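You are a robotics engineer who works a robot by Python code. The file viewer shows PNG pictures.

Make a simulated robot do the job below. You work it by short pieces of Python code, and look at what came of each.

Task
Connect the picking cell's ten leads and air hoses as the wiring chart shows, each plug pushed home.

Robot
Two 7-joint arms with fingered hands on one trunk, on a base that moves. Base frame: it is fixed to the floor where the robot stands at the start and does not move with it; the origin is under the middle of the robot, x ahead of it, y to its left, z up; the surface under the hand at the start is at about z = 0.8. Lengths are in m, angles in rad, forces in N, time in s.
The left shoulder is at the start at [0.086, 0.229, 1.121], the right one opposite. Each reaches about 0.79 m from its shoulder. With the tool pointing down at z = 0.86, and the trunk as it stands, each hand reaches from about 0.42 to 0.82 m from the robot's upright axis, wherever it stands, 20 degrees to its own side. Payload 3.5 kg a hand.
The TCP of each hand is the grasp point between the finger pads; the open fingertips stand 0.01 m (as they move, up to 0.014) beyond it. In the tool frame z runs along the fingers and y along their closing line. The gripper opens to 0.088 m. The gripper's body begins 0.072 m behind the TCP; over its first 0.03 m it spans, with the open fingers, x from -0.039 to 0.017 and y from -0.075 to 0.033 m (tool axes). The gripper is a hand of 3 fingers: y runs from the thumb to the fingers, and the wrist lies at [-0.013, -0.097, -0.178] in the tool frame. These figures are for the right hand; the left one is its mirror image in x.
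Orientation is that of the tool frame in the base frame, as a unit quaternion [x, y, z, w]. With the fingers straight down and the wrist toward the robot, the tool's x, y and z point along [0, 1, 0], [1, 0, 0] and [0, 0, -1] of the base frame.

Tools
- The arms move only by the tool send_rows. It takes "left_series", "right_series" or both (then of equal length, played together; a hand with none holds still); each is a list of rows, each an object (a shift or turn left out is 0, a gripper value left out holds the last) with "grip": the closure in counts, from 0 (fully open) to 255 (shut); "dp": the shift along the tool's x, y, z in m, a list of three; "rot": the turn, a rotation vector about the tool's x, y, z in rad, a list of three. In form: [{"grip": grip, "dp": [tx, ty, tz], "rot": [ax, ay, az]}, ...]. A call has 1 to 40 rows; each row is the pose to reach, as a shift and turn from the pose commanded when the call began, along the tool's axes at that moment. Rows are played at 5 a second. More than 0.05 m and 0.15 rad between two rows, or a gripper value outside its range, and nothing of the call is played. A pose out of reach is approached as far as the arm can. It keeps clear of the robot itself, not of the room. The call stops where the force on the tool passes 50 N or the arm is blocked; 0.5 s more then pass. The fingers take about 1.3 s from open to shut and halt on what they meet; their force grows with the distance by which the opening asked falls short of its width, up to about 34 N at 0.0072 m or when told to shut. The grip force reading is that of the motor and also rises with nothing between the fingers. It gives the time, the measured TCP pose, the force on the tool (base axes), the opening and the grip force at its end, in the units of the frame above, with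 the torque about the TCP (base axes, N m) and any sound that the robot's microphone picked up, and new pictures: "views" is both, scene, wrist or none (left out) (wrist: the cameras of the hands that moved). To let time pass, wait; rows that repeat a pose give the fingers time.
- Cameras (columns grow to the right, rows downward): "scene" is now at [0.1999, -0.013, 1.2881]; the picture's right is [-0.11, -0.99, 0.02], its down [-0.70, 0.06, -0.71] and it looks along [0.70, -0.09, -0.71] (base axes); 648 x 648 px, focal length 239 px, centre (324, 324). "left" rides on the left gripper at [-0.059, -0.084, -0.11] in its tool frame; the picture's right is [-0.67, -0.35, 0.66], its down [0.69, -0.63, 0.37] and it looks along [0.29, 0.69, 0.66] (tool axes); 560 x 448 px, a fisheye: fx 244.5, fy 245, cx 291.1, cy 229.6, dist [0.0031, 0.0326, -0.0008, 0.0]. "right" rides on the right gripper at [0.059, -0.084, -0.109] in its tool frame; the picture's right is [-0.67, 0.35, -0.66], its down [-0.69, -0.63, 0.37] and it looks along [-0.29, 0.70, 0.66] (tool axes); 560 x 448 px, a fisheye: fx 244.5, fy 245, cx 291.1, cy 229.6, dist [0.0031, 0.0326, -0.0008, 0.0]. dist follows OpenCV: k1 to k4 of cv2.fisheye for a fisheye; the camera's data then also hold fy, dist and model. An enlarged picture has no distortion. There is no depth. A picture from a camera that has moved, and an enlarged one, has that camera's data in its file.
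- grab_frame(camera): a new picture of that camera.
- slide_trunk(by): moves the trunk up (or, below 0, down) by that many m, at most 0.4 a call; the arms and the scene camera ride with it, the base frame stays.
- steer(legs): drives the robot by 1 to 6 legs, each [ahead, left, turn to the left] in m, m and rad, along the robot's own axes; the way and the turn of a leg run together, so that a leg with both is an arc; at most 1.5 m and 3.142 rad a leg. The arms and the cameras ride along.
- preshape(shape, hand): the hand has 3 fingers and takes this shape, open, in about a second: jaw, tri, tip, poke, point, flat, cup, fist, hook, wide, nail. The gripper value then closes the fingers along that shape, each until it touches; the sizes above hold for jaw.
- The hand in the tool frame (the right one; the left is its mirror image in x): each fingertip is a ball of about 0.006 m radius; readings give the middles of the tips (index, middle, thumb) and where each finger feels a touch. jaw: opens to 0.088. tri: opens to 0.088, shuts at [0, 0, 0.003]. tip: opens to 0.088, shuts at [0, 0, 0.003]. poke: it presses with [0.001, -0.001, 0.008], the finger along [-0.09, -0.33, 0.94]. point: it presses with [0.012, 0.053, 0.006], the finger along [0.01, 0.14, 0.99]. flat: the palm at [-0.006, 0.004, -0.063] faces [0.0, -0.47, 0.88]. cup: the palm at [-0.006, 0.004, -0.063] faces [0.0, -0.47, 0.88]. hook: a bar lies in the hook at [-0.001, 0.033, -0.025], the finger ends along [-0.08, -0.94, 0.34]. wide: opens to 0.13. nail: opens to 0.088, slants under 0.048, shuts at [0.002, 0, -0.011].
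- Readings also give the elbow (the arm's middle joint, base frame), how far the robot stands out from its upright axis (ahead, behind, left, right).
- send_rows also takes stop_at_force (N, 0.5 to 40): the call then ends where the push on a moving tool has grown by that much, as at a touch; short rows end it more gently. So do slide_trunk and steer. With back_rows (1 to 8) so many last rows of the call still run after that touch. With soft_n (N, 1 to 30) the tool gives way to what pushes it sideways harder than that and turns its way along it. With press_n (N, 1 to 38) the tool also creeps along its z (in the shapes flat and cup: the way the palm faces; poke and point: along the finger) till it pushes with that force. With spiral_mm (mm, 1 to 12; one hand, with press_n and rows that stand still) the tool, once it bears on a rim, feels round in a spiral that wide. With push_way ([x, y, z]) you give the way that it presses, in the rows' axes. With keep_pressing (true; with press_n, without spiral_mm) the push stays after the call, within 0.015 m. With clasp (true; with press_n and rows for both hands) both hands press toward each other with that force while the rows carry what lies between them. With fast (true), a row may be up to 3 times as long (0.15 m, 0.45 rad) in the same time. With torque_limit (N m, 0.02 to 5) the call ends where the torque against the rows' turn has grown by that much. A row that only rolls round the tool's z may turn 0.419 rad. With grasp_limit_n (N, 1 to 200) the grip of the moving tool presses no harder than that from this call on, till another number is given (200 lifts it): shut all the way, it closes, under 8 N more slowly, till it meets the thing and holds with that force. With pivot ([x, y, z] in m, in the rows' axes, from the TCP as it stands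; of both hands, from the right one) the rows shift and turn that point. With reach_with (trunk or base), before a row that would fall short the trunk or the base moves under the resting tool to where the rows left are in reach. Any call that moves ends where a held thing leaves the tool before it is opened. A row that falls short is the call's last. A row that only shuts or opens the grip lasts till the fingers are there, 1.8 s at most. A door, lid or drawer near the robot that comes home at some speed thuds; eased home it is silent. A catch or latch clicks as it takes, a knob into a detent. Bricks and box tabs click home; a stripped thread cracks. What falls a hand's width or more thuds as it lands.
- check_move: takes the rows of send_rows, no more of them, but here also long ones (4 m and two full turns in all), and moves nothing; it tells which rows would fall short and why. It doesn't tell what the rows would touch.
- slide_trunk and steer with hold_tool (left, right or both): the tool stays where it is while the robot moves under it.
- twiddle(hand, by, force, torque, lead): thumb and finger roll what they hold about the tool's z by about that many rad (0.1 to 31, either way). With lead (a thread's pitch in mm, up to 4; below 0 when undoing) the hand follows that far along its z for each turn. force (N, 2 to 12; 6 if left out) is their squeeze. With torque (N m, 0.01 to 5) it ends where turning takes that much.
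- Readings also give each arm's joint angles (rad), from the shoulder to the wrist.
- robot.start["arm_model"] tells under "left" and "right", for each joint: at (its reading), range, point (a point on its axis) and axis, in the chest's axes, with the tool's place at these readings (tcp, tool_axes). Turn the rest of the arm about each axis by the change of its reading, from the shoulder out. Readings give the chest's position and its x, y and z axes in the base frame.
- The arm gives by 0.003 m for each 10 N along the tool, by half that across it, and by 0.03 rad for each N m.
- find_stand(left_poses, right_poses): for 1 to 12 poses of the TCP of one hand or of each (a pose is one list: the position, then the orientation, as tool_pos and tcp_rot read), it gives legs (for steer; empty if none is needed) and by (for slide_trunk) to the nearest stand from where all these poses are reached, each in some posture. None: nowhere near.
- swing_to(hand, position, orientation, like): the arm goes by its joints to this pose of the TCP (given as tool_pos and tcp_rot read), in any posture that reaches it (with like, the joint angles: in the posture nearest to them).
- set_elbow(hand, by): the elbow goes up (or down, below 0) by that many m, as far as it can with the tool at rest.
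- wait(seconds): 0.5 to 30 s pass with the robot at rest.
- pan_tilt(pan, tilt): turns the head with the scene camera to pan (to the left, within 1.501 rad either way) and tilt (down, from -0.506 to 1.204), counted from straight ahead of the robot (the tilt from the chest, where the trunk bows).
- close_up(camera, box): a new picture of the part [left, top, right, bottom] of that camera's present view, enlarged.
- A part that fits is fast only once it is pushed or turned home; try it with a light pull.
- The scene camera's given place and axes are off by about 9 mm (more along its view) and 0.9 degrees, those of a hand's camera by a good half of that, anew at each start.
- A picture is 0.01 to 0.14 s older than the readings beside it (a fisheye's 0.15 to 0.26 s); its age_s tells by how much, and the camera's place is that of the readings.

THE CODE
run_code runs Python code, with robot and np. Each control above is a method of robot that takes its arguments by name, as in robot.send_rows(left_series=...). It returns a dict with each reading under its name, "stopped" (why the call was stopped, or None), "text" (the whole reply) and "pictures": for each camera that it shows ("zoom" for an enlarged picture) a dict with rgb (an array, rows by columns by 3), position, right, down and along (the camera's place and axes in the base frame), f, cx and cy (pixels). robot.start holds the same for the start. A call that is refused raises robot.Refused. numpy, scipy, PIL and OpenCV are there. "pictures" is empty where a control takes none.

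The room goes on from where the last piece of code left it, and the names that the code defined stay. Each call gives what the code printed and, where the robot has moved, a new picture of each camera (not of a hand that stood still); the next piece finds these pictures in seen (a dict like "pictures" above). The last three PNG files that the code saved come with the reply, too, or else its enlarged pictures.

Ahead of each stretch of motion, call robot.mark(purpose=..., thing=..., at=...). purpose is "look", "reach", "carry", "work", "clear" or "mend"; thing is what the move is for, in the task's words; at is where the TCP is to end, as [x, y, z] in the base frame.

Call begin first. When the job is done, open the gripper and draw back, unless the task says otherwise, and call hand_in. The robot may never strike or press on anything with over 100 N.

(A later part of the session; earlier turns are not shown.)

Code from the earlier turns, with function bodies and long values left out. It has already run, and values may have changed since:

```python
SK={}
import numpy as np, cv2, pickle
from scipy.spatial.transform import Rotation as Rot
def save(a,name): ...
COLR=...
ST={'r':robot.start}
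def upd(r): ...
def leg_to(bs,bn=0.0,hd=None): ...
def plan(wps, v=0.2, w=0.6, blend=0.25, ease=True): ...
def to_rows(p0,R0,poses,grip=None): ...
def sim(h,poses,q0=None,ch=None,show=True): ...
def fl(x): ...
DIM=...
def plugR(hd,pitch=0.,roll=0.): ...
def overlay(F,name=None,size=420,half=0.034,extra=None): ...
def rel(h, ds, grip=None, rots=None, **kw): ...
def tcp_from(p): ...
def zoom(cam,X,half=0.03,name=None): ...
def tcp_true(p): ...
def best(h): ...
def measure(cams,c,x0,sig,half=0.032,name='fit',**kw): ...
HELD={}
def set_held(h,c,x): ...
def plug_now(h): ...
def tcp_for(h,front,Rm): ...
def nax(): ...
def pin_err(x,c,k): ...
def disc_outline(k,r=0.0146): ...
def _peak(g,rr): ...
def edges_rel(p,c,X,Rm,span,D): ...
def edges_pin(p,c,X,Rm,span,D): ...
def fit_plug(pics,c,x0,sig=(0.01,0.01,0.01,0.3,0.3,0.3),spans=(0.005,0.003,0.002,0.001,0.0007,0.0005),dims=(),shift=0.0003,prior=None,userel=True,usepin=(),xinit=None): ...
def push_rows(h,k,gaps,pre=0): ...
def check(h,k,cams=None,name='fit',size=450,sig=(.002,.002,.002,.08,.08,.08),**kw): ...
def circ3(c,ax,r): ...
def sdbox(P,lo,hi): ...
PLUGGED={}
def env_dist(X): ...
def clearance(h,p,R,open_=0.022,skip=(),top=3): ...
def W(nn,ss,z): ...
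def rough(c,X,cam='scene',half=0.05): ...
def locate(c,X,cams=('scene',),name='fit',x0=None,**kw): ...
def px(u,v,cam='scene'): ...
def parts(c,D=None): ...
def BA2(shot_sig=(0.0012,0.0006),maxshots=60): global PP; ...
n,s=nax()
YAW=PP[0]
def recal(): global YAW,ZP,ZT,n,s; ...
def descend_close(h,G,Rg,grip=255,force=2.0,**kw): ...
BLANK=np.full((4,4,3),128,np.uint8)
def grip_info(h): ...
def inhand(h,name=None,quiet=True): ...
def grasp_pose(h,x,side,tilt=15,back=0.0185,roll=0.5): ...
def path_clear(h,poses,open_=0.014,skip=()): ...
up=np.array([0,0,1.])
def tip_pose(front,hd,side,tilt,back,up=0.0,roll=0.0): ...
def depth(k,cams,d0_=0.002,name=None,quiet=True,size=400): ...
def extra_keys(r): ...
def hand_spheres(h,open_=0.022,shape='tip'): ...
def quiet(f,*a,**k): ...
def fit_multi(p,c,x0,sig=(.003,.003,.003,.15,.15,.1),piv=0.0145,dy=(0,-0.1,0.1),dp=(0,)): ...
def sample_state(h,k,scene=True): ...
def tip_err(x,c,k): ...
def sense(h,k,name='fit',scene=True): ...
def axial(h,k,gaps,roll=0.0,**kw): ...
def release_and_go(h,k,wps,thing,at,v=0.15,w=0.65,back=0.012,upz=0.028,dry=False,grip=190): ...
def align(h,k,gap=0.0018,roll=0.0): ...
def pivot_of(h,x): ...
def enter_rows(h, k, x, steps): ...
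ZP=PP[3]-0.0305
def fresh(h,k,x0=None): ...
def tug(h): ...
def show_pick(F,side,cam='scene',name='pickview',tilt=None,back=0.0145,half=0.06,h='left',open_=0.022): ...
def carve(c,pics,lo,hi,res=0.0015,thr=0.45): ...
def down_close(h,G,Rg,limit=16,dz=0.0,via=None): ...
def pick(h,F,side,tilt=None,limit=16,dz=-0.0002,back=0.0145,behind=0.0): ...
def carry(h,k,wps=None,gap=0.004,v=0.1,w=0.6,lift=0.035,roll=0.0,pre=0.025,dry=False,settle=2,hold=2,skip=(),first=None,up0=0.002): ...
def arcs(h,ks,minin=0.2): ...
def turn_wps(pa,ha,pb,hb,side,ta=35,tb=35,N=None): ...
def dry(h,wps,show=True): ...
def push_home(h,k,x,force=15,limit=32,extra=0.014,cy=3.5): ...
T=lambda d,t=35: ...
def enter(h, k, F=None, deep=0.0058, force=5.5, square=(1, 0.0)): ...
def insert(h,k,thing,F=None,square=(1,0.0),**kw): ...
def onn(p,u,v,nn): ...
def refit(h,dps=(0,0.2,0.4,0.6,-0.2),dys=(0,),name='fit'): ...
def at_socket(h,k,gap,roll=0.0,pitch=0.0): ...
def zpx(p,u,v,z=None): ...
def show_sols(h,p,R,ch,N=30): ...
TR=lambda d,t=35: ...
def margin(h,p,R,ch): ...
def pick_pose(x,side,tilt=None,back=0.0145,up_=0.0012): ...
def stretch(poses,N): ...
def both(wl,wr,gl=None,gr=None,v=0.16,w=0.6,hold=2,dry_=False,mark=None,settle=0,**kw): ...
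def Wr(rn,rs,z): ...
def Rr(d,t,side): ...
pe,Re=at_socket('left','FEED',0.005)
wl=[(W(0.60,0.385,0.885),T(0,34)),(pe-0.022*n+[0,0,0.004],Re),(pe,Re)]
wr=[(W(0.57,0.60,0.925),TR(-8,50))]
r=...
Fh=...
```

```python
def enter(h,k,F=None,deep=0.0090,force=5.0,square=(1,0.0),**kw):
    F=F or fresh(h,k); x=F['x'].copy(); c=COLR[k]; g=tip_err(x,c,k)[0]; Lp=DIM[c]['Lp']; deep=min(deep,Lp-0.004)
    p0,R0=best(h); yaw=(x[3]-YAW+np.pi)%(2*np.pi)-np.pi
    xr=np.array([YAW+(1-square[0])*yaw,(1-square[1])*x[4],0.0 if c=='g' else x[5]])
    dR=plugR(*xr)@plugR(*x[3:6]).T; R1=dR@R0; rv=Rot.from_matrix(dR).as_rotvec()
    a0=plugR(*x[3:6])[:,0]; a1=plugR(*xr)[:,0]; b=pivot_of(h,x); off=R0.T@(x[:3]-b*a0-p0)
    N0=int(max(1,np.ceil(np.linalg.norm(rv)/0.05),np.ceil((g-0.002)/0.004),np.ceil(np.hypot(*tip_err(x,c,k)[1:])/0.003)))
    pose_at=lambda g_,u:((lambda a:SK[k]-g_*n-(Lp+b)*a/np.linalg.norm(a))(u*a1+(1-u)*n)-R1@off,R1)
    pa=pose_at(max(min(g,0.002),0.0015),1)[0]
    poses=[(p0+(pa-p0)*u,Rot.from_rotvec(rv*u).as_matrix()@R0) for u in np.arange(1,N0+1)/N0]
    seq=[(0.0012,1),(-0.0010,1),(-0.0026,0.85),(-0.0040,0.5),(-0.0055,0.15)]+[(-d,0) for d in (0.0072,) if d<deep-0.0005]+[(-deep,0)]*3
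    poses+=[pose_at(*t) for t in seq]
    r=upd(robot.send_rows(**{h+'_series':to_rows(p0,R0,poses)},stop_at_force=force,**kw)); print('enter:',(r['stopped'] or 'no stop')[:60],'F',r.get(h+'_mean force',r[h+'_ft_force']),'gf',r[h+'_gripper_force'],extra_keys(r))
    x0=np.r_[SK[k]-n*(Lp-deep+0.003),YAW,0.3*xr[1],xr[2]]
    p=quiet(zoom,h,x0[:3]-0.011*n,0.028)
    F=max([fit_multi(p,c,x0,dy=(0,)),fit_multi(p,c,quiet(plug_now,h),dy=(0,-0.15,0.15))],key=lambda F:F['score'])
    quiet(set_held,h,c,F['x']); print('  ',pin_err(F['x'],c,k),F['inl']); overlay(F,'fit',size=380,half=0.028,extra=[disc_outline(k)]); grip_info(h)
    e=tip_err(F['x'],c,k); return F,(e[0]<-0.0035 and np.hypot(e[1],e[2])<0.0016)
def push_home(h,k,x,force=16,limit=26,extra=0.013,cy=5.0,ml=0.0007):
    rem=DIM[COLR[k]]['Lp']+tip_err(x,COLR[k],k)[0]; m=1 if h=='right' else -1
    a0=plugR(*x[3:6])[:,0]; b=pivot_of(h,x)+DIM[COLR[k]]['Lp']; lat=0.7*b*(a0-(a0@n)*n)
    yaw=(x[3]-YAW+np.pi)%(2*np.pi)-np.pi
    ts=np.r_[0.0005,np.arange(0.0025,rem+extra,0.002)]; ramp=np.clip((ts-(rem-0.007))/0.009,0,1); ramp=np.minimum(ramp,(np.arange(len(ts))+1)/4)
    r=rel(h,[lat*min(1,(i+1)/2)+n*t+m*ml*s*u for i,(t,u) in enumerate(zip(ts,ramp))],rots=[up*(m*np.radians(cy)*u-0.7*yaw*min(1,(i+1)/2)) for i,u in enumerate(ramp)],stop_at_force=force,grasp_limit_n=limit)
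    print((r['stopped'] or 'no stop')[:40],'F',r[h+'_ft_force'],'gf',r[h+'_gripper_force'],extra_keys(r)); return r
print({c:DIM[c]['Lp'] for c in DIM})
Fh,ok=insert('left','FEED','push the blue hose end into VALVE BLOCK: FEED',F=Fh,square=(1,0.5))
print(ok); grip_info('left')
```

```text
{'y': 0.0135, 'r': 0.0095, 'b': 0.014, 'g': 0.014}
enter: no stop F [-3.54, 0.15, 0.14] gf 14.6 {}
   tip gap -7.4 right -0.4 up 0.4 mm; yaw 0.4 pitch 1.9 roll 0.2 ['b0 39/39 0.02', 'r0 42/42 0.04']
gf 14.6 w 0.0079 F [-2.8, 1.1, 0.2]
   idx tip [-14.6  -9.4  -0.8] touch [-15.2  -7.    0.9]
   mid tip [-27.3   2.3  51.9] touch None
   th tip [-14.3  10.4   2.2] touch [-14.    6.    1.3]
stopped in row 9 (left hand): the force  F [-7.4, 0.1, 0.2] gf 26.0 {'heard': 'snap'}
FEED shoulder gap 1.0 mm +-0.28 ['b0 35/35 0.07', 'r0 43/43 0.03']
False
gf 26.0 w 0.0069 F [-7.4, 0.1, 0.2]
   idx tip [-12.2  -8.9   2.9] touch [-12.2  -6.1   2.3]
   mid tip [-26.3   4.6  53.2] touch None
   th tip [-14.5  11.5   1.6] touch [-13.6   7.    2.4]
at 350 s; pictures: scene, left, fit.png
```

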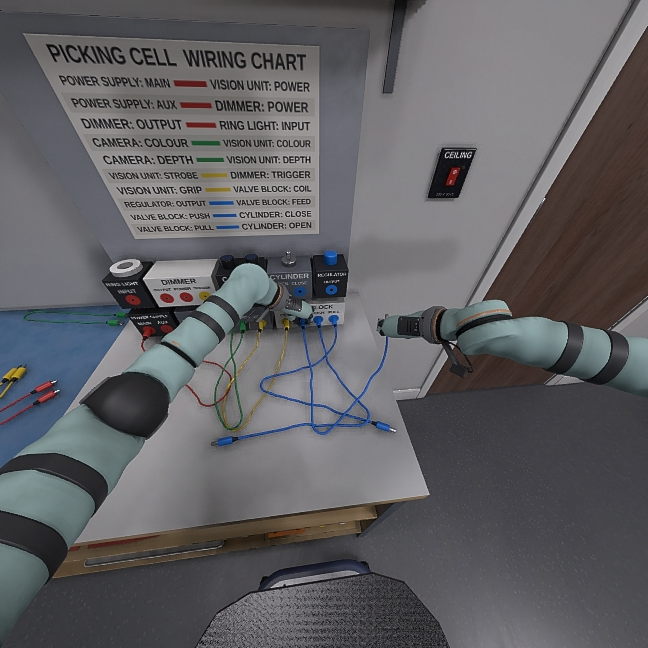

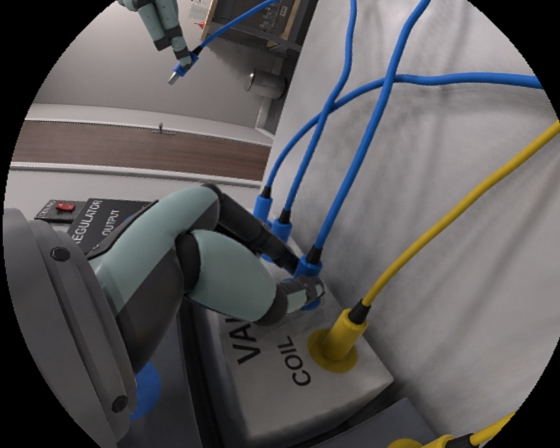

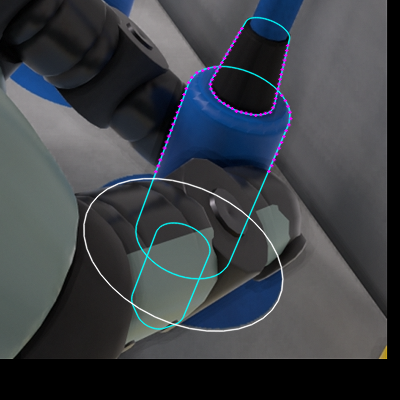

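```python
PLUGGED['FEED']='B1b'
tug('left'); g,_=depth('FEED',['left'])
F2=locate('b',px(224,441),('scene',),name=None,dims=('R',)); F3=locate('b',px(383,427),('scene',),name=None,dims=('R',))
save(np.hstack([show_pick(F2,-1,name=None),show_pick(F3,1,name=None,h='right')]),'a')
refit('right',dps=(0,0.25),name='b'); grip_info('right')
```

```text
tug 4.3 N {}
FEED shoulder gap 0.0 mm +-0.28 ['b0 35/35 0.04', 'r0 43/43 0.04']
fix s133 [ 0.1 -0.8 -0.   0.5  0.2 -0.4] ['CLOSE', 'REG', 'PUSH', 'PULL', 'D_TRIG', 'D_POW', 'D_OUT', 'AUX'] rms 0.16
front [ 0.358  -0.2985  0.8075] hd,pitch,roll [87.  -0.5 -0. ] sd [0.38 0.34 0.59] [0.2 0.5 0. ] inl ['b0 79/79 0.02', 'r0 44/44 0.04'] sh [[0.0, 0.0]]
  n 0.401 s 0.238 hd rel 96.1
front [ 0.2966 -0.6298  0.8068] hd,pitch,roll [-125.7    0.6    0. ] sd [0.33 0.38 0.59] [0.3 0.7 0. ] inl ['b0 78/79 0.02', 'r0 44/44 0.06'] sh [[-0.0, 0.1]]
  n 0.393 s 0.575 hd rel -116.6
yaw -10.8 pitch 28.6 roll -0.5 lean in hand 21.6 ['b0 43/44 0.01', 'r0 41/41 0.02']
gf 7.4 w 0.0067 F [-0.1, -0.4, -0.3]
   idx tip [-14.8  10.3  -0.5] touch [-13.9   8.1  -1. ]
   mid tip [-27.   -3.   50.3] touch None
   th tip [-13.9 -10.8   0.1] touch [-13.8  -6.1  -0.5]
at 351 s; pictures: scene, a.png, b.png
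```

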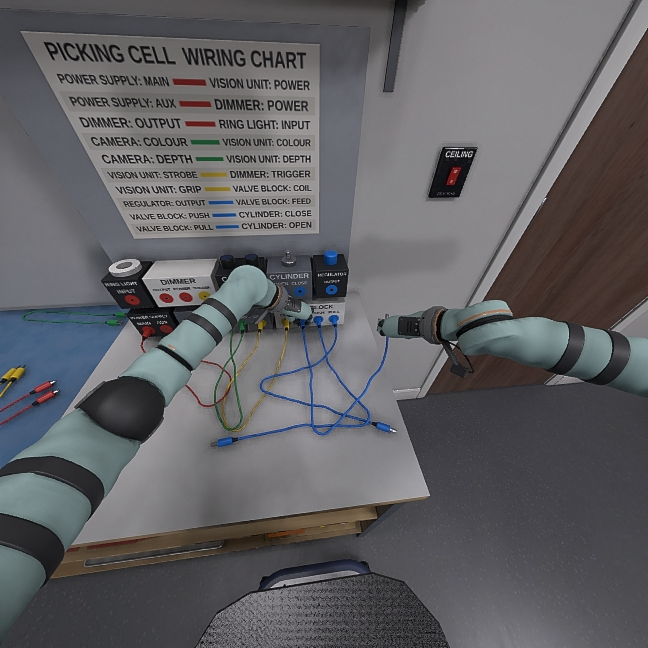

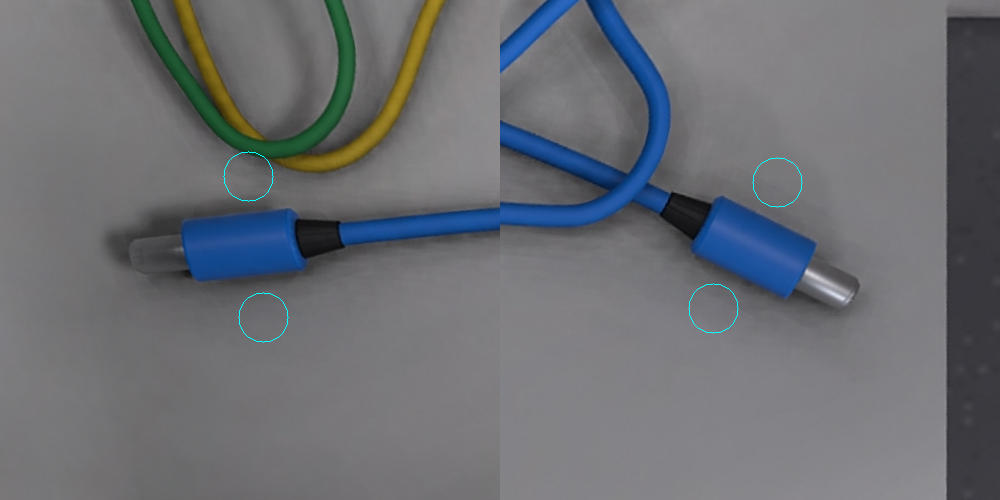

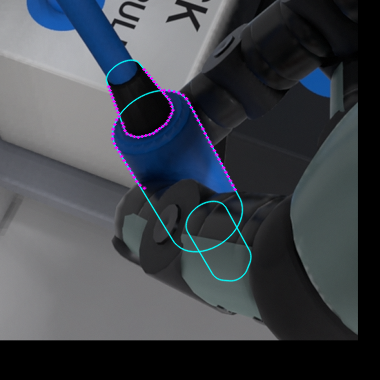

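```python
for tl in (8,12,16,20):
    print(tl,clearance('right',*tip_pose(SK['REG'],YAW,1,tl,0.0145),0.012,top=3))
x2=F2['x'].copy(); x2[2]=ZP; G2_,R2_=pick_pose(x2,-1,38); G2_=G2_-0.001*n
p0,R0=best('left')
wl=[(p0+[0,0,0.028]-0.012*n,R0),(W(0.56,0.35,0.92),T(28,33)),(W(0.44,0.265,0.90),T(72,37)),(G2_+[0,0,0.045],R2_),(G2_+[0,0,0.02],R2_)]
posesL=plan([(p0,R0)]+wl,0.16,0.65); print(len(posesL),path_clear('left',posesL[2:],0.022,skip=('plug_FEED',)))
dry('left',posesL+[(G2_,R2_)]); sim('left',posesL+[(G2_,R2_)])
pe,Re=at_socket('right','REG',0.005,pitch=np.radians(7))
pr,Rr_=best('right'); posesR=plan([(pr,Rr_),(pe-0.03*n+0.01*s,Re),(pe,Re)],0.1,0.5); print(len(posesR),path_clear('right',posesR)); dry('right',posesR); sim('right',posesR); save(BLANK,'b')
```

```text
8 [('pip', 'units', 1), ('th4', 'units', 2), ('dip', 'units', 2)]
12 [('pip', 'units', 3), ('dip', 'units', 4), ('th4', 'units', 6)]
16 [('pip', 'units', 5), ('dip', 'units', 6), ('th', 'units', 8)]
20 [('pip', 'units', 8), ('th', 'units', 8), ('dip', 'units', 8)]
18 [(30, 'th', 'plug_COIL'), (39, 'pip', 'table'), (40, 'th2', 'plug_COIL'), (41, 'th', 'units')]
every row is in reach
0 [ 1.35  0.31 -0.6   0.86  1.66 -1.29 -0.99] elb [ 0.35 -0.23  0.99] 0.0 0.0
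4 [ 1.19  0.6  -0.72  1.69  1.26 -1.39 -0.02] elb [ 0.34 -0.13  0.97] 0.0 0.0
8 [ 1.15  0.7  -0.83  2.16  1.14 -2.02  0.96] elb [ 0.33 -0.1   0.97] 0.0 0.0
12 [ 1.57  0.82 -1.4   2.35  1.77 -2.63  2.31] elb [ 0.36 -0.11  1.08] 0.0 0.0
16 [ 2.01  0.55 -2.    2.21  1.91 -2.16  2.75] elb [ 0.36 -0.22  1.17] 0.0 0.0
18 [ 2.01  0.47 -2.09  2.16  1.84 -2.05  2.75] elb [ 0.36 -0.24  1.17] 0.0 0.0
10 [(26, 'th', 'units'), (28, 'idx', 'units'), (31, 'th2', 'units'), (32, 'dip', 'units')]
every row is in reach
0 [ 1.12  1.35 -0.96  2.09  1.09 -0.65 -0.27] elb [ 0.11 -0.92  1.08] 0.0 0.0
4 [ 1.39  1.14 -1.09  1.77  1.69 -0.79 -0.62] elb [ 0.18 -0.88  1.09] 0.0 0.0
8 [ 1.48  0.86 -1.04  1.34  2.01 -1.04 -0.82] elb [ 0.24 -0.82  1.07] 0.0 0.0
9 [ 1.47  0.84 -1.01  1.32  2.   -1.06 -0.83] elb [ 0.24 -0.82  1.07] 0.0 0.0
at 351 s; pictures: scene
```

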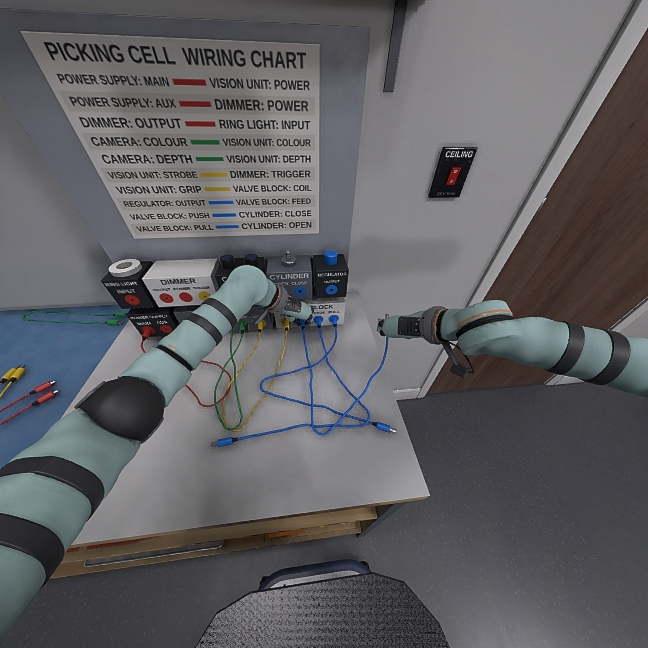

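```python
pe,Re=at_socket('right','REG',0.006,pitch=np.radians(4))
posesR=plan([(pr,Rr_),(pe-0.03*n+0.01*s,Re),(pe,Re)],0.1,0.5)
L_=posesL+[posesL[-1]]*2; Rs=[(pr,Rr_)]*(len(L_)-len(posesR)-2)+posesR+[posesR[-1]]*2
ser=dict(left_series=to_rows(p0,R0,L_,197),right_series=to_rows(pr,Rr_,Rs))
c=robot.check_move(**ser); print(c['text'][:60])
if 'every row is in reach' in c['text']:
    robot.mark(purpose='clear',thing='blue hose end in VALVE BLOCK: FEED',at=fl(wl[0][0]))
    upd(robot.send_rows(left_series=[{'grip':197}]))
    HELD.pop('left',None)
    robot.mark(purpose='carry',thing='other end of the blue hose to REGULATOR: OUTPUT',at=fl(pe))
    r=upd(robot.send_rows(**ser,grasp_limit_n=22)); print(r['stopped'],extra_keys(r))
    refit('right',dps=(0,0.15),name=None); Fh=sense('right','REG',scene=False); grip_info('right')
```

```text
every row is in reach
left fingertips at the last pose, as n
None {}
yaw 6.3 pitch 6.7 roll -0.1 lean in hand 19.1 ['b0 44/44 0.02', 'r0 36/39 0.06']
W tip gap 7.8 right -3.1 up 1.1 mm; yaw 6.3 pitch 6.7 roll -0.1 ['b0 45/45 0.02', 'r0 36/39 0.05']
F [0.03, -0.11, -0.24] gf 10.1 tips [[2.2, 8.8, 3.6], [-0.7, -12.0, 2.0]] {}
gf 10.1 w 0.006 F [0.2, 0.0, 0.5]
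   idx tip [-14.5  10.7  -0.8] touch [-14.2   8.1  -1.1]
   mid tip [-24.   -1.1  51.3] touch None
   th tip [-13.6 -10.3   1.2] touch [-14.2  -6.1  -0.3]
at 359 s; pictures: scene, right, left, fit.png
```

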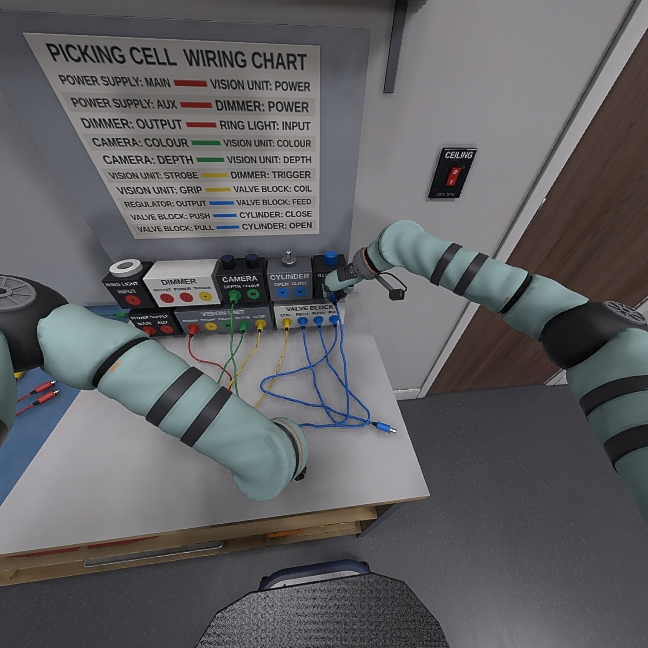

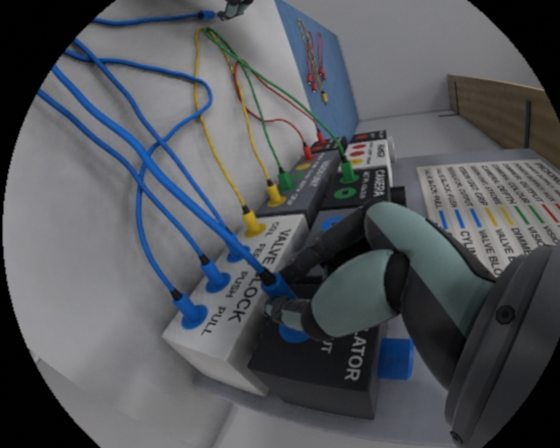

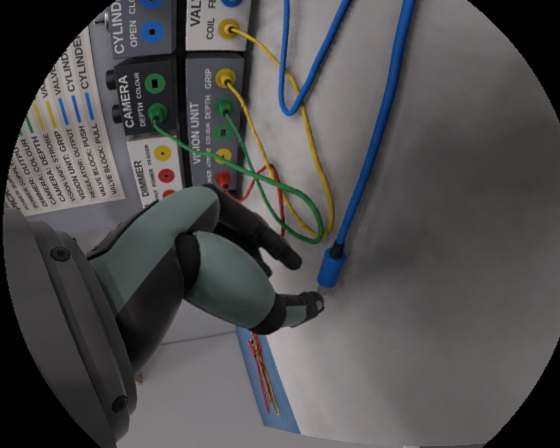

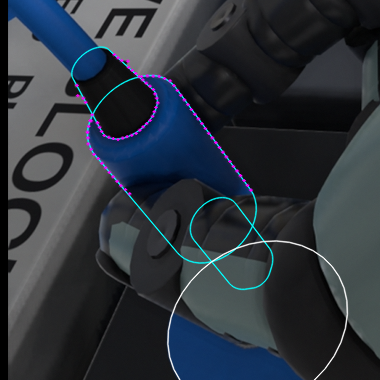

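```python
arcs('right',['REG','PULL','CLOSE'])
Fh,ok=insert('right','REG','push the blue hose end into REGULATOR: OUTPUT',F=Fh,square=(1,0.5))
print(ok); grip_info('right')
```

```text
REG offset right/up [ 0.05 -0.13] r 14.58 35
PULL offset right/up [ 0.05 -0.06] r 14.53 75
CLOSE offset right/up [-0.55  1.96] r 14.42 18
enter: stopped in row 11 (right hand): the force on the tool change F [0.2, 0.4, 0.5] gf 19.3 {}
   tip gap -5.1 right 1.1 up 1.0 mm; yaw -6.8 pitch 1.7 roll -0.1 ['b0 40/40 0.02', 'r0 43/43 0.02']
gf 19.3 w 0.0054 F [0.2, 0.4, 0.5]
   idx tip [-13.3  11.   -1.2] touch [-13.1   7.7  -1.6]
   mid tip [-24.4  -3.1  50.7] touch None
   th tip [-14.2  -9.3   0.5] touch [-12.9  -5.5  -0.2]
stopped in row 10 (right hand): the forc F [-8.1, 1.4, -0.9] gf 26.0 {'heard': 'snap'}
REG shoulder gap -0.0 mm +-0.28 ['b0 35/36 0.02', 'r0 43/43 0.03']
True
gf 26.0 w 0.0052 F [-8.1, 1.4, -0.9]
   idx tip [-11.8  10.4  -0.4] touch [-12.2   8.2  -0.5]
   mid tip [-23.2  -4.5  51.2] touch None
   th tip [-13.4  -9.4  -0.2] touch [-14.2  -6.4   0.9]
at 364 s; pictures: scene, right, fit.png
```

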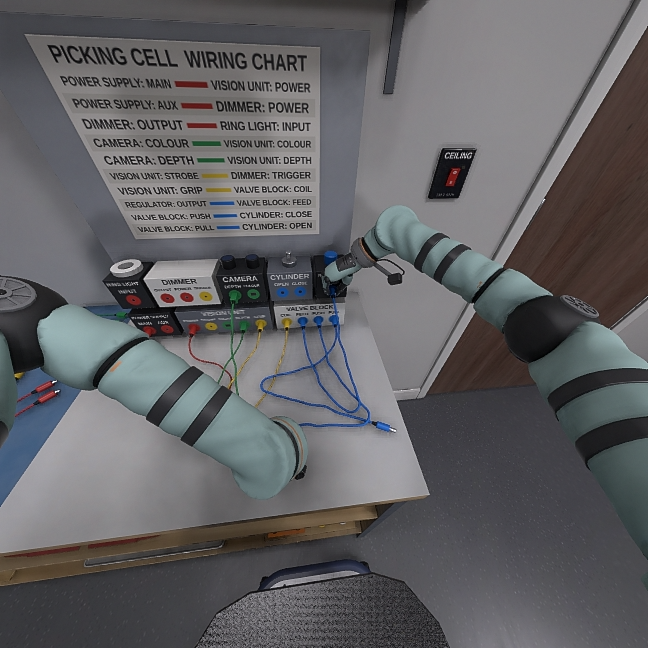

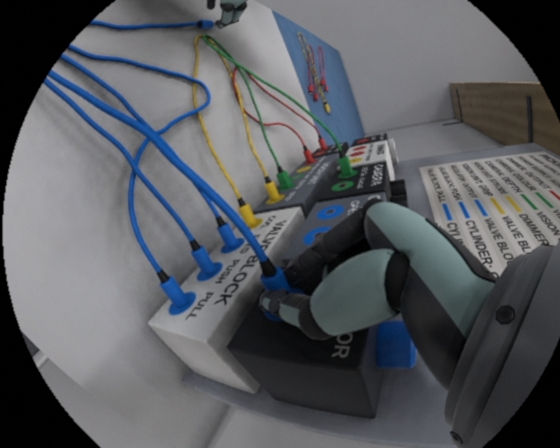

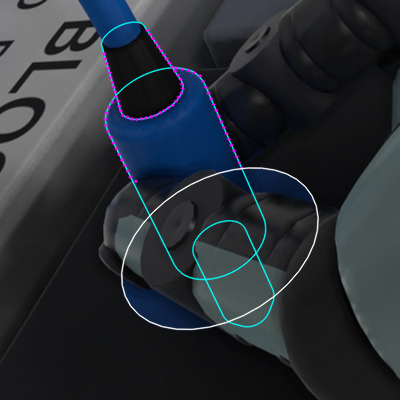

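```python
PLUGGED['REG']='B1a'; tug('right'); depth('REG',['right'])
F2=locate('b',None,('left',),x0=x2,name='fit')
x3=F3['x'].copy(); x3[2]=ZP; G3_,R3_=pick_pose(x3,1,38)
pr,Rr_=best('right'); wait_=(W(0.50,0.62,0.98),TR(-40,35))
wr=[(pr+[0,0,0.028]-0.014*n,Rr_),(W(0.60,0.55,0.99),TR(-12,28)),wait_]
rest=[(W(0.42,0.60,0.92),TR(-85,38)),(G3_+[0,0,0.045],R3_),(G3_,R3_)]
poses=plan([(pr,Rr_)]+wr+rest,0.18,0.65); print(len(poses),path_clear('right',poses[2:],0.022,skip=('plug_REG',))); dry('right',poses); sim('right',poses)
pz=quiet(zoom,'scene',W(0.5,0.45,ZP),0.2); save(pz['rgb'],'a')
```

```text
tug 4.6 N {}
REG shoulder gap 0.2 mm +-0.29 ['b0 34/35 0.02', 'r0 43/43 0.03']
fix l138 [ 0.6 -1.5 -1.7 -0.6  0.6 -1.2] ['COIL', 'OPEN', 'CLOSE', 'C_COL', 'V_GRIP', 'V_DEP'] rms 0.25
front [ 0.3585 -0.2982  0.8069] hd,pitch,roll [88.2  0.2 -0. ] sd [0.25 0.32 0.28] [0.2 0.2 0. ] inl ['b0 79/79 0.01', 'r0 41/41 0.04'] sh [[0.1, -0.0]]
  n 0.401 s 0.238 hd rel 97.3
21 [(19, 'pip', 'table'), (28, 'th3', 'table'), (39, 'mcp', 'table'), (42, 'cam', 'table')]
right hand would fall short: row 18, 19, 20, 21 (row 18: the arm would meet the other arm; short by 0.003 m and 0.017 rad; the last pose is in reach with the trunk moved by -0.05 m; with reach_with the robot looks for a place from which the rows are in reach)
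0 [ 1.55  0.73 -0.98  1.02  2.23 -1.31 -0.94] elb [ 0.26 -0.78  1.08] 0.0 0.0
4 [ 1.47  1.22 -1.02  1.86  1.71 -1.07 -0.14] elb [ 0.17 -0.89  1.12] 0.0 0.0
8 [ 1.45  1.44 -1.08  2.41  1.29 -1.45  0.89] elb [ 0.11 -0.92  1.14] 0.0 0.0
12 [ 1.56  1.1  -1.3   2.48  1.71 -2.46  2.07] elb [ 0.2  -0.86  1.12] 0.0 0.0
16 [ 2.1   0.68 -1.97  2.23  2.05 -2.17  2.72] elb [ 0.27 -0.73  1.21] 0.0 0.0
20 [ 2.1   0.41 -2.17  2.    2.07 -1.87  2.77] elb [ 0.29 -0.66  1.19] 0.0 0.0
at 365 s; pictures: scene, fit.png, a.png
```

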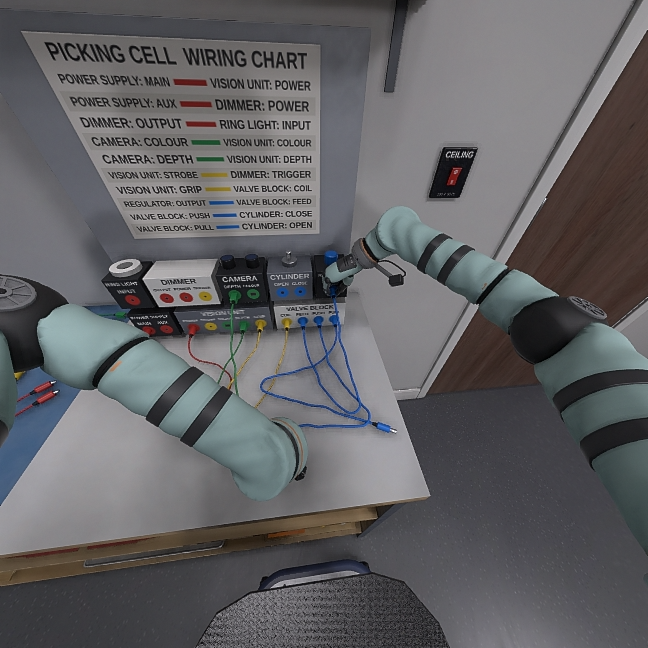

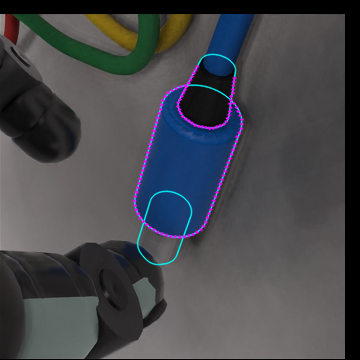

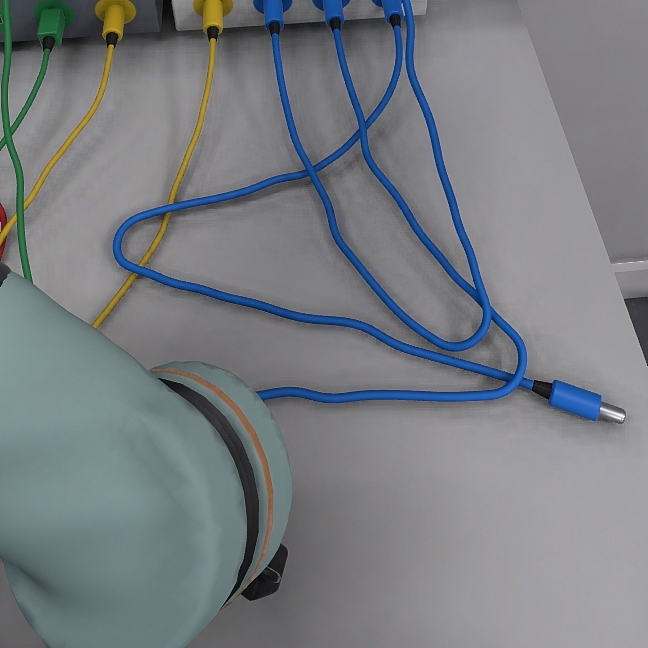

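```python
G2_,R2_=pick_pose(F2['x'],-1,38); pl,Rl=best('left'); dz=np.array([0,0,-0.0015])
posesR=plan([(pr,Rr_)]+wr,0.16,0.6)
posesL=plan([(pl,Rl),(G2_+[0,0,0.011]-0.001*n,R2_),(G2_+dz-0.0007*n,R2_)],0.035,0.5,blend=0.1)
rl=to_rows(pl,Rl,posesL+[posesL[-1]]*2); N=max(len(posesR)+1,len(rl)+4); rl+=[dict(rl[-1],grip=255)]*(N-len(rl))
rr=to_rows(pr,Rr_,posesR+[posesR[-1]]*(N-len(posesR)),190); print(len(rl),len(rr))
c=robot.check_move(left_series=rl,right_series=rr); print(c['text'][:60])
if 'every row is in reach' in c['text']:
    robot.mark(purpose='clear',thing='blue hose end in REGULATOR: OUTPUT',at=fl(wr[0][0]))
    upd(robot.send_rows(right_series=[{'grip':190}])); HELD.pop('right',None)
    robot.mark(purpose='reach',thing='loose end of the PUSH hose',at=fl(G2_))
    r=upd(robot.send_rows(left_series=rl,right_series=rr,grasp_limit_n=20)); print(r['stopped'],extra_keys(r))
    quiet(set_held,'left','b',F2['x']); Fh=inhand('left','fit'); d=Fh['x']-F2['x']; print('moved',(d[:3]*1000).round(1),np.degrees(d[3:]).round(1),Fh['inl'],r.get('left_mean force')); grip_info('left')
```

```text
12 12
every row is in reach
left fingertips at the last pose, as n
None {}
moved [-0.7 -1.   0.1] [ 0.6 -0.2 -0. ] ['b0 37/39 0.04', 'r0 40/40 0.05'] None
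gf 20.1 w 0.0072 F [1.5, 0.2, 5.0]
   idx tip [-13.6 -10.4   0.2] touch [-14.3  -8.2  -0.9]
   mid tip [-37.6   4.   41.7] touch None
   th tip [-15.    9.6   2.1] touch [-15.2   6.7   2. ]
at 371 s; pictures: scene, right, left, fit.png
```

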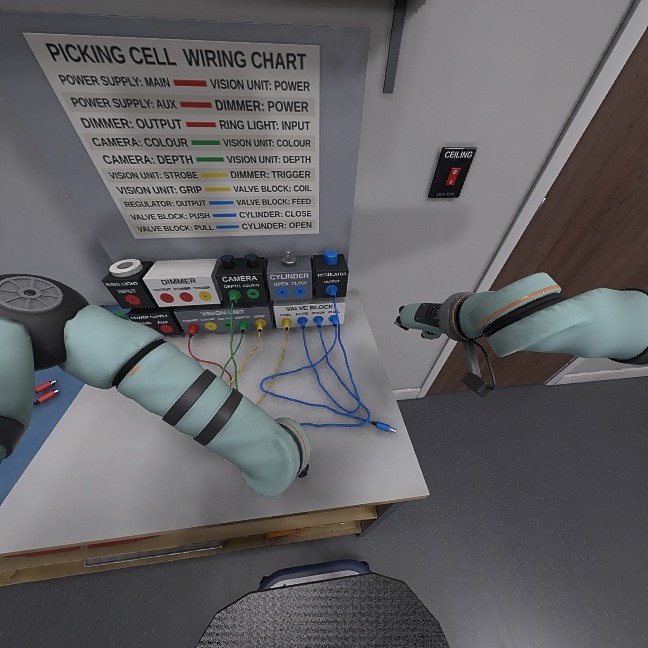

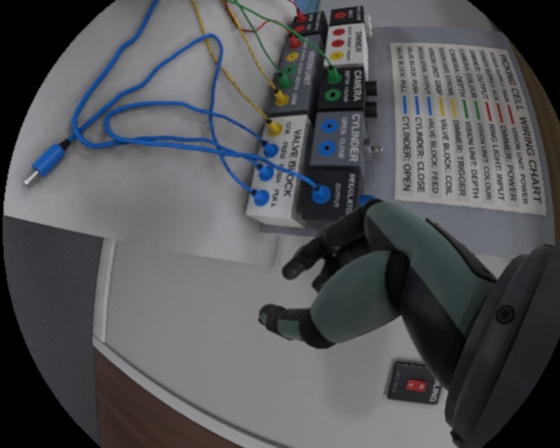

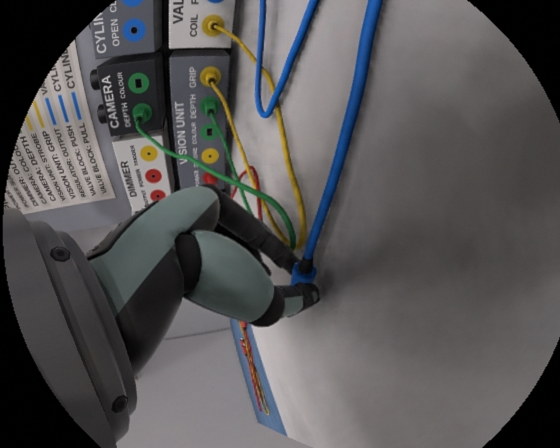

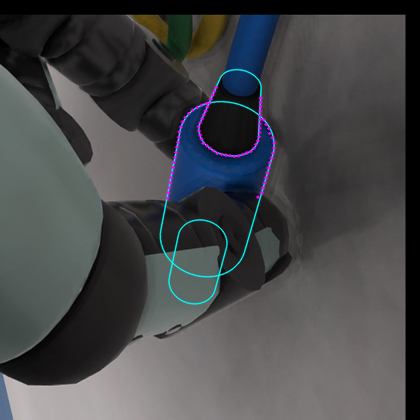

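```python
p0,R0=best('left'); pe,Re=at_socket('left','CLOSE',0.006,pitch=np.radians(-2))
wp=[(p0+[0,0,0.008],R0),(p0+[0,0,0.035],R0),(W(0.47,0.28,0.895),T(68,44)),(W(0.555,0.345,0.932),T(32,44)),(pe-0.03*n+[0,0,0.002]-0.006*s,T(4,38)),(pe,Re)]
poses=[wp[0]]+plan([(p0,R0)]+wp,0.11,0.55); print(len(poses),path_clear('left',poses[5:],0.014))
rows=to_rows(p0,R0,poses+[poses[-1]]*2); c=robot.check_move(left_series=rows); print(c['text'][:100])
if 'every row is in reach' in c['text']:
    robot.mark(purpose='carry',thing='loose end of the PUSH hose to CYLINDER: CLOSE',at=fl(pe))
    r=upd(robot.send_rows(left_series=rows,grasp_limit_n=18)); print(r['stopped'],extra_keys(r))
    refit('left',dps=(0,0.2,0.4),name=None); Fh=sense('left','CLOSE',scene=False); grip_info('left')
```

```text
21 [(29, 'idx', 'units'), (29, 'th', 'units'), (35, 'th2', 'units'), (36, 'dip', 'units')]
every row is in reach
left fingertips at the last pose, as now bent (base frame): [[0.589, -0.52, 0.
None {}
yaw 4.2 pitch 11.5 roll -0.7 lean in hand 24.3 ['b0 39/39 0.02', 'r0 39/39 0.05']
W tip gap 7.6 right -2.9 up 6.9 mm; yaw 4.5 pitch 15.3 roll -0.7 ['b0 39/39 0.02', 'r0 41/41 0.05']
F [-0.34, -0.05, -0.36] gf 8.3 tips [[0.3, 10.5, 4.5], [-0.6, -11.5, 1.9]] {}
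gf 8.3 w 0.0063 F [1.0, 0.4, 0.9]
   idx tip [-13.9 -10.5   0.4] touch [-14.1  -7.    0.3]
   mid tip [-25.3   4.9  53. ] touch None
   th tip [-13.9  11.6   2. ] touch [-14.6   7.1   0.6]
at 379 s; pictures: scene, left, fit.png
```

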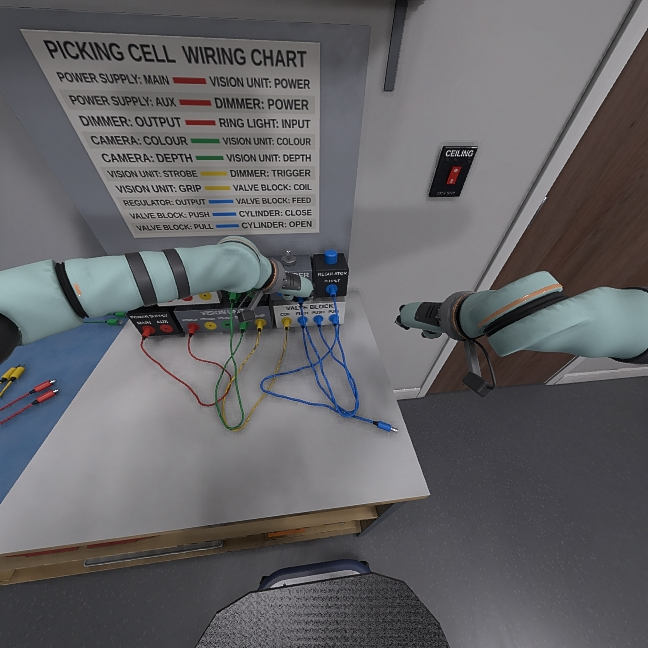

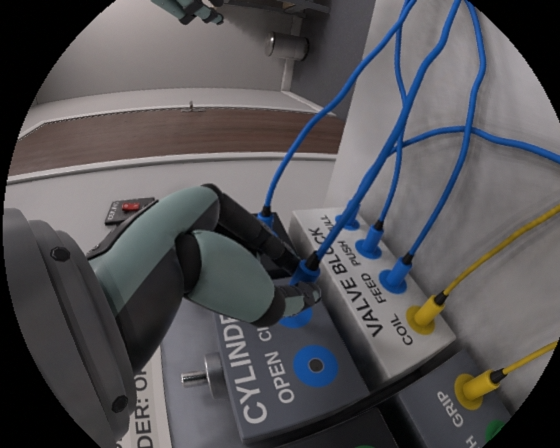

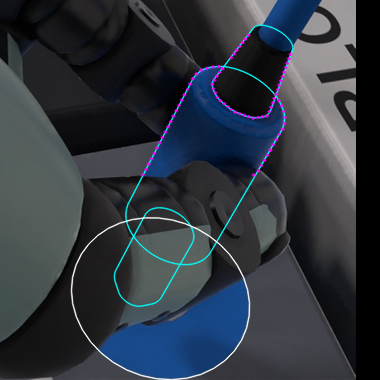

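```python
def to_mouth(h,k,F,square=(0.6,0.35),gap=0.002,dz=0.0,**kw):
    x=F['x'].copy(); c=COLR[k]; Lp=DIM[c]['Lp']; p0,R0=best(h); yaw=(x[3]-YAW+np.pi)%(2*np.pi)-np.pi
    xr=np.array([YAW+(1-square[0])*yaw,(1-square[1])*x[4],0.0 if c=='g' else x[5]])
    dR=plugR(*xr)@plugR(*x[3:6]).T; rv=Rot.from_matrix(dR).as_rotvec(); tip=x[:3]+Lp*plugR(*x[3:6])[:,0]
    tgt=SK[k]-gap*n+[0,0,dz]; N=int(max(2,np.ceil(np.linalg.norm(rv)/0.05),np.ceil(np.linalg.norm(tgt-tip)/0.004))); poses=[]
    for u in np.arange(1,N+1)/N:
        Ru=Rot.from_rotvec(rv*u).as_matrix(); poses.append((tip+(tgt-tip)*u+Ru@(p0-tip),Ru@R0))
    return upd(robot.send_rows(**{h+'_series':to_rows(p0,R0,poses+[poses[-1]]*2)},**kw))
t0=ST['r']['clock']; Fh=fresh('left','CLOSE')
r=to_mouth('left','CLOSE',Fh,gap=0.0025,dz=-0.0005,grasp_limit_n=24,stop_at_force=4); print(r['stopped'],t0,r['clock'])
Fh=fresh('left','CLOSE'); grip_info('left'); Fh=sense('left','CLOSE',scene=False)
```

```text
tip gap 8.0 right -2.4 up 9.1 mm; yaw 3.1 pitch 19.7 roll -0.7 ['b0 39/39 0.02', 'r0 42/42 0.03']
None 375.8 384.2
   tip gap 3.0 right 1.5 up 1.4 mm; yaw -1.9 pitch 17.6 roll -0.4 ['b0 39/39 0.02', 'r0 38/40 0.02']
gf 10.8 w 0.0076 F [-0.1, 0.4, -0.6]
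   idx tip [-15.6 -10.2  -0.7] touch [-15.3  -5.8   1.4]
   mid tip [-16.9   3.6  54.2] touch None
   th tip [-13.3  10.2   1.9] touch [-13.2   6.1   1.5]
W tip gap 3.5 right 0.2 up 1.4 mm; yaw 0.9 pitch 18.5 roll -0.4 ['b0 39/39 0.02', 'r0 38/39 0.02']
F [-0.17, 0.28, -0.42] gf 10.8 tips [[-2.6, 10.6, 4.7], [0.2, -9.8, 2.3]] {}
at 387 s; pictures: scene, left, fit.png
```

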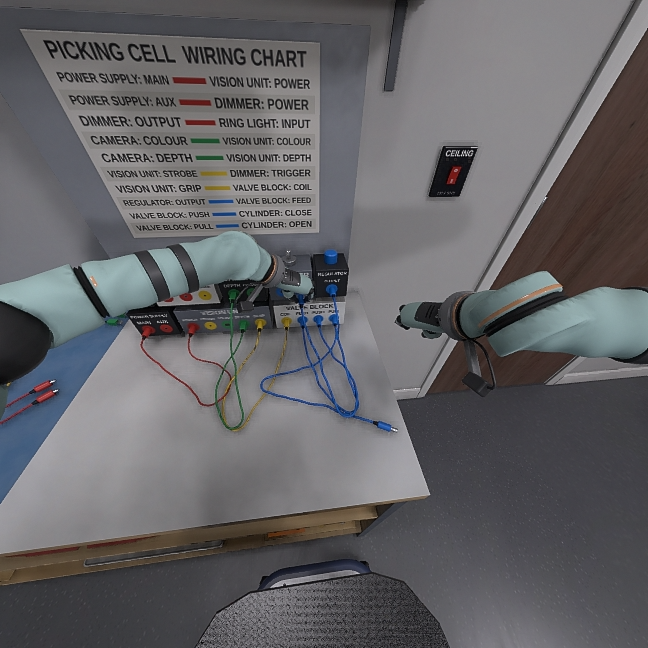

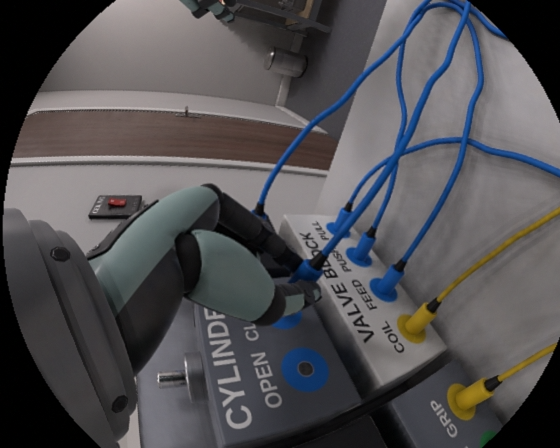

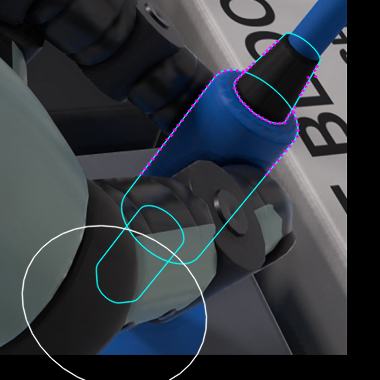

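```python
def enter2(h,k,F=None,deep=0.009,force=5.5,sq=0.5,late=7.0,dz=-0.0004,**kw):
    F=F or fresh(h,k); x=F['x'].copy(); c=COLR[k]; g=tip_err(x,c,k)[0]; Lp=DIM[c]['Lp']; deep=min(deep,Lp-0.004)
    p0,R0=best(h); yaw=(x[3]-YAW+np.pi)%(2*np.pi)-np.pi; y1=(1-sq)*yaw
    a0=plugR(*x[3:6])[:,0]; b=pivot_of(h,x); off=R0.T@(x[:3]-b*a0-p0); Ry=Rot.from_rotvec(-up*sq*yaw).as_matrix()
    def pose_at(g_,u,z=0.0):
        a=plugR(YAW+y1*u,x[4]*u)[:,0]; Rp=plugR(YAW,-np.radians(late)*(1-u))@plugR(YAW).T; R1=Rp@Ry@R0
        return SK[k]+[0,0,z]-g_*n-(Lp+b)*a-R1@off,R1
    pa,Ra=pose_at(max(min(g,0.002),0.0015),1,dz); N0=int(max(1,np.ceil(abs(sq*yaw)/0.05),np.ceil(np.linalg.norm(pa-p0)/0.004)))
    poses=[(p0+(pa-p0)*u,Rot.from_rotvec(-up*sq*yaw*u).as_matrix()@R0) for u in np.arange(1,N0+1)/N0]
    seq=[(0.0012,1,dz),(-0.0012,1,dz),(-0.0027,0.88,dz),(-0.0038,0.65,dz),(-0.0048,0.4,dz/2),(-0.0058,0.2,0)]+[(-d,0.05,0) for d in (0.0072,) if d<deep-0.0005]+[(-deep,0,0)]*3
    poses+=[pose_at(*t) for t in seq]
    r=upd(robot.send_rows(**{h+'_series':to_rows(p0,R0,poses)},stop_at_force=force,**kw)); print('enter:',(r['stopped'] or 'no stop')[:60],len(poses),'F',r.get(h+'_mean force',r[h+'_ft_force']),'gf',r[h+'_gripper_force'],extra_keys(r))
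    p=quiet(zoom,h,SK[k]-n*(Lp+0.005),0.028); Fs=[fit_multi(p,c,quiet(plug_now,h),dy=(0,-0.15,0.15))]
    for d_,pt in((deep-0.003,0.0),(0.003,0.6*x[4])):
        Fs.append(fit_multi(p,c,np.r_[SK[k]+n*d_-Lp*plugR(YAW,pt)[:,0],YAW,pt,0.0],dy=(0,)))
    F=max(Fs,key=lambda F:F['score'])
    quiet(set_held,h,c,F['x']); print('  ',pin_err(F['x'],c,k),F['inl']); overlay(F,'fit',size=380,half=0.028,extra=[disc_outline(k)]); grip_info(h)
    e=tip_err(F['x'],c,k); return F,(e[0]<-0.0035 and np.hypot(e[1],e[2])<0.0018)
robot.mark(purpose='work',thing='push the blue hose end into CYLINDER: CLOSE',at=fl(SK['CLOSE']-0.016*n))
Fh,ok=enter2('left','CLOSE',grasp_limit_n=22); print(ok)
```

```text
tip gap 3.5 right 0.2 up 1.4 mm; yaw 0.9 pitch 18.6 roll -0.4 ['b0 40/40 0.02', 'r0 38/39 0.02']
enter: stopped in row 9 (left hand): the force on the tool changed  11 F [-1.0, -1.1, -0.8] gf 22.6 {}
   tip gap -4.5 right -0.5 up 0.6 mm; yaw 5.9 pitch 5.1 roll -0.3 ['b0 36/36 0.03', 'r0 41/41 0.05']
gf 22.6 w 0.0062 F [-1.0, -1.1, -0.8]
   idx tip [-13.8 -10.4   1.2] touch [-14.   -6.3   0.4]
   mid tip [-20.9   6.5  53.8] touch None
   th tip [-13.5  10.5   1.6] touch [-14.5   6.4   2.3]
True
at 390 s; pictures: scene, left, fit.png
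```

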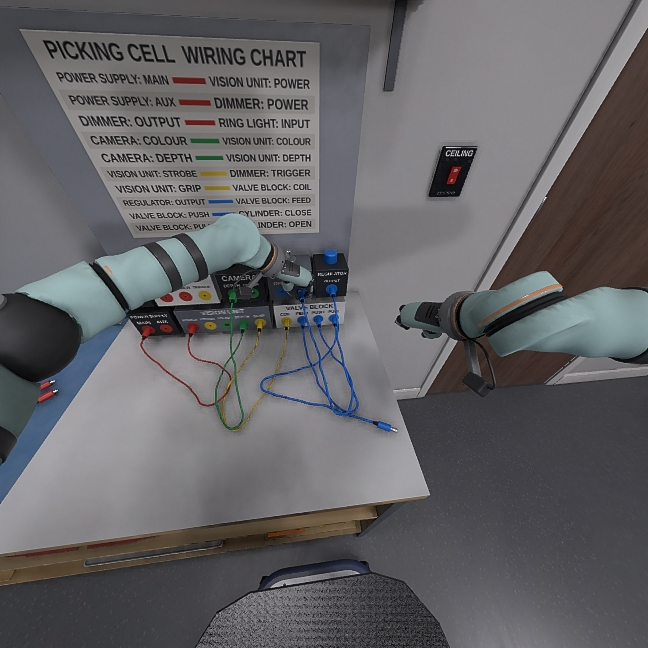

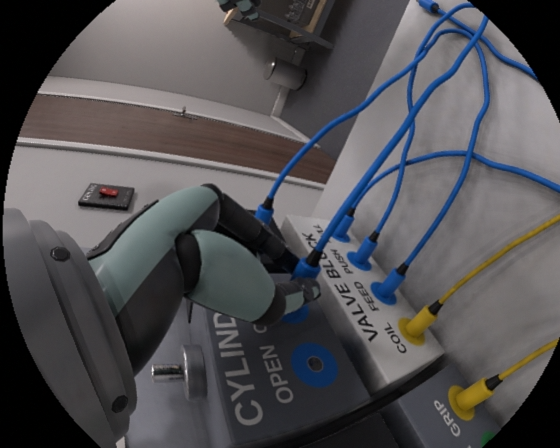

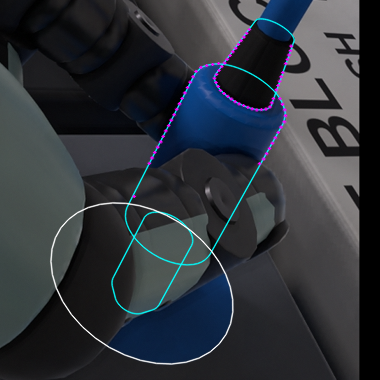

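```python
r=push_home('left','CLOSE',Fh['x'],limit=24)
g,Fd=depth('CLOSE',['left'],name='fit'); quiet(set_held,'left','b',Fd['x']); grip_info('left')
```

```text
stopped in row 12 (left hand): the force F [-7.2, 2.7, -1.1] gf 24.4 {'heard': 'snap'}
CLOSE shoulder gap -0.1 mm +-0.27 ['b0 37/37 0.03', 'r0 41/42 0.05']
gf 24.4 w 0.0063 F [-7.2, 2.7, -1.1]
   idx tip [-11.1  -8.3   1.8] touch [-11.1  -6.7   1.5]
   mid tip [-20.4   7.2  54. ] touch None
   th tip [-12.7  10.2   2.2] touch [-11.9   6.9   1.1]
at 393 s; pictures: scene, left, fit.png
```

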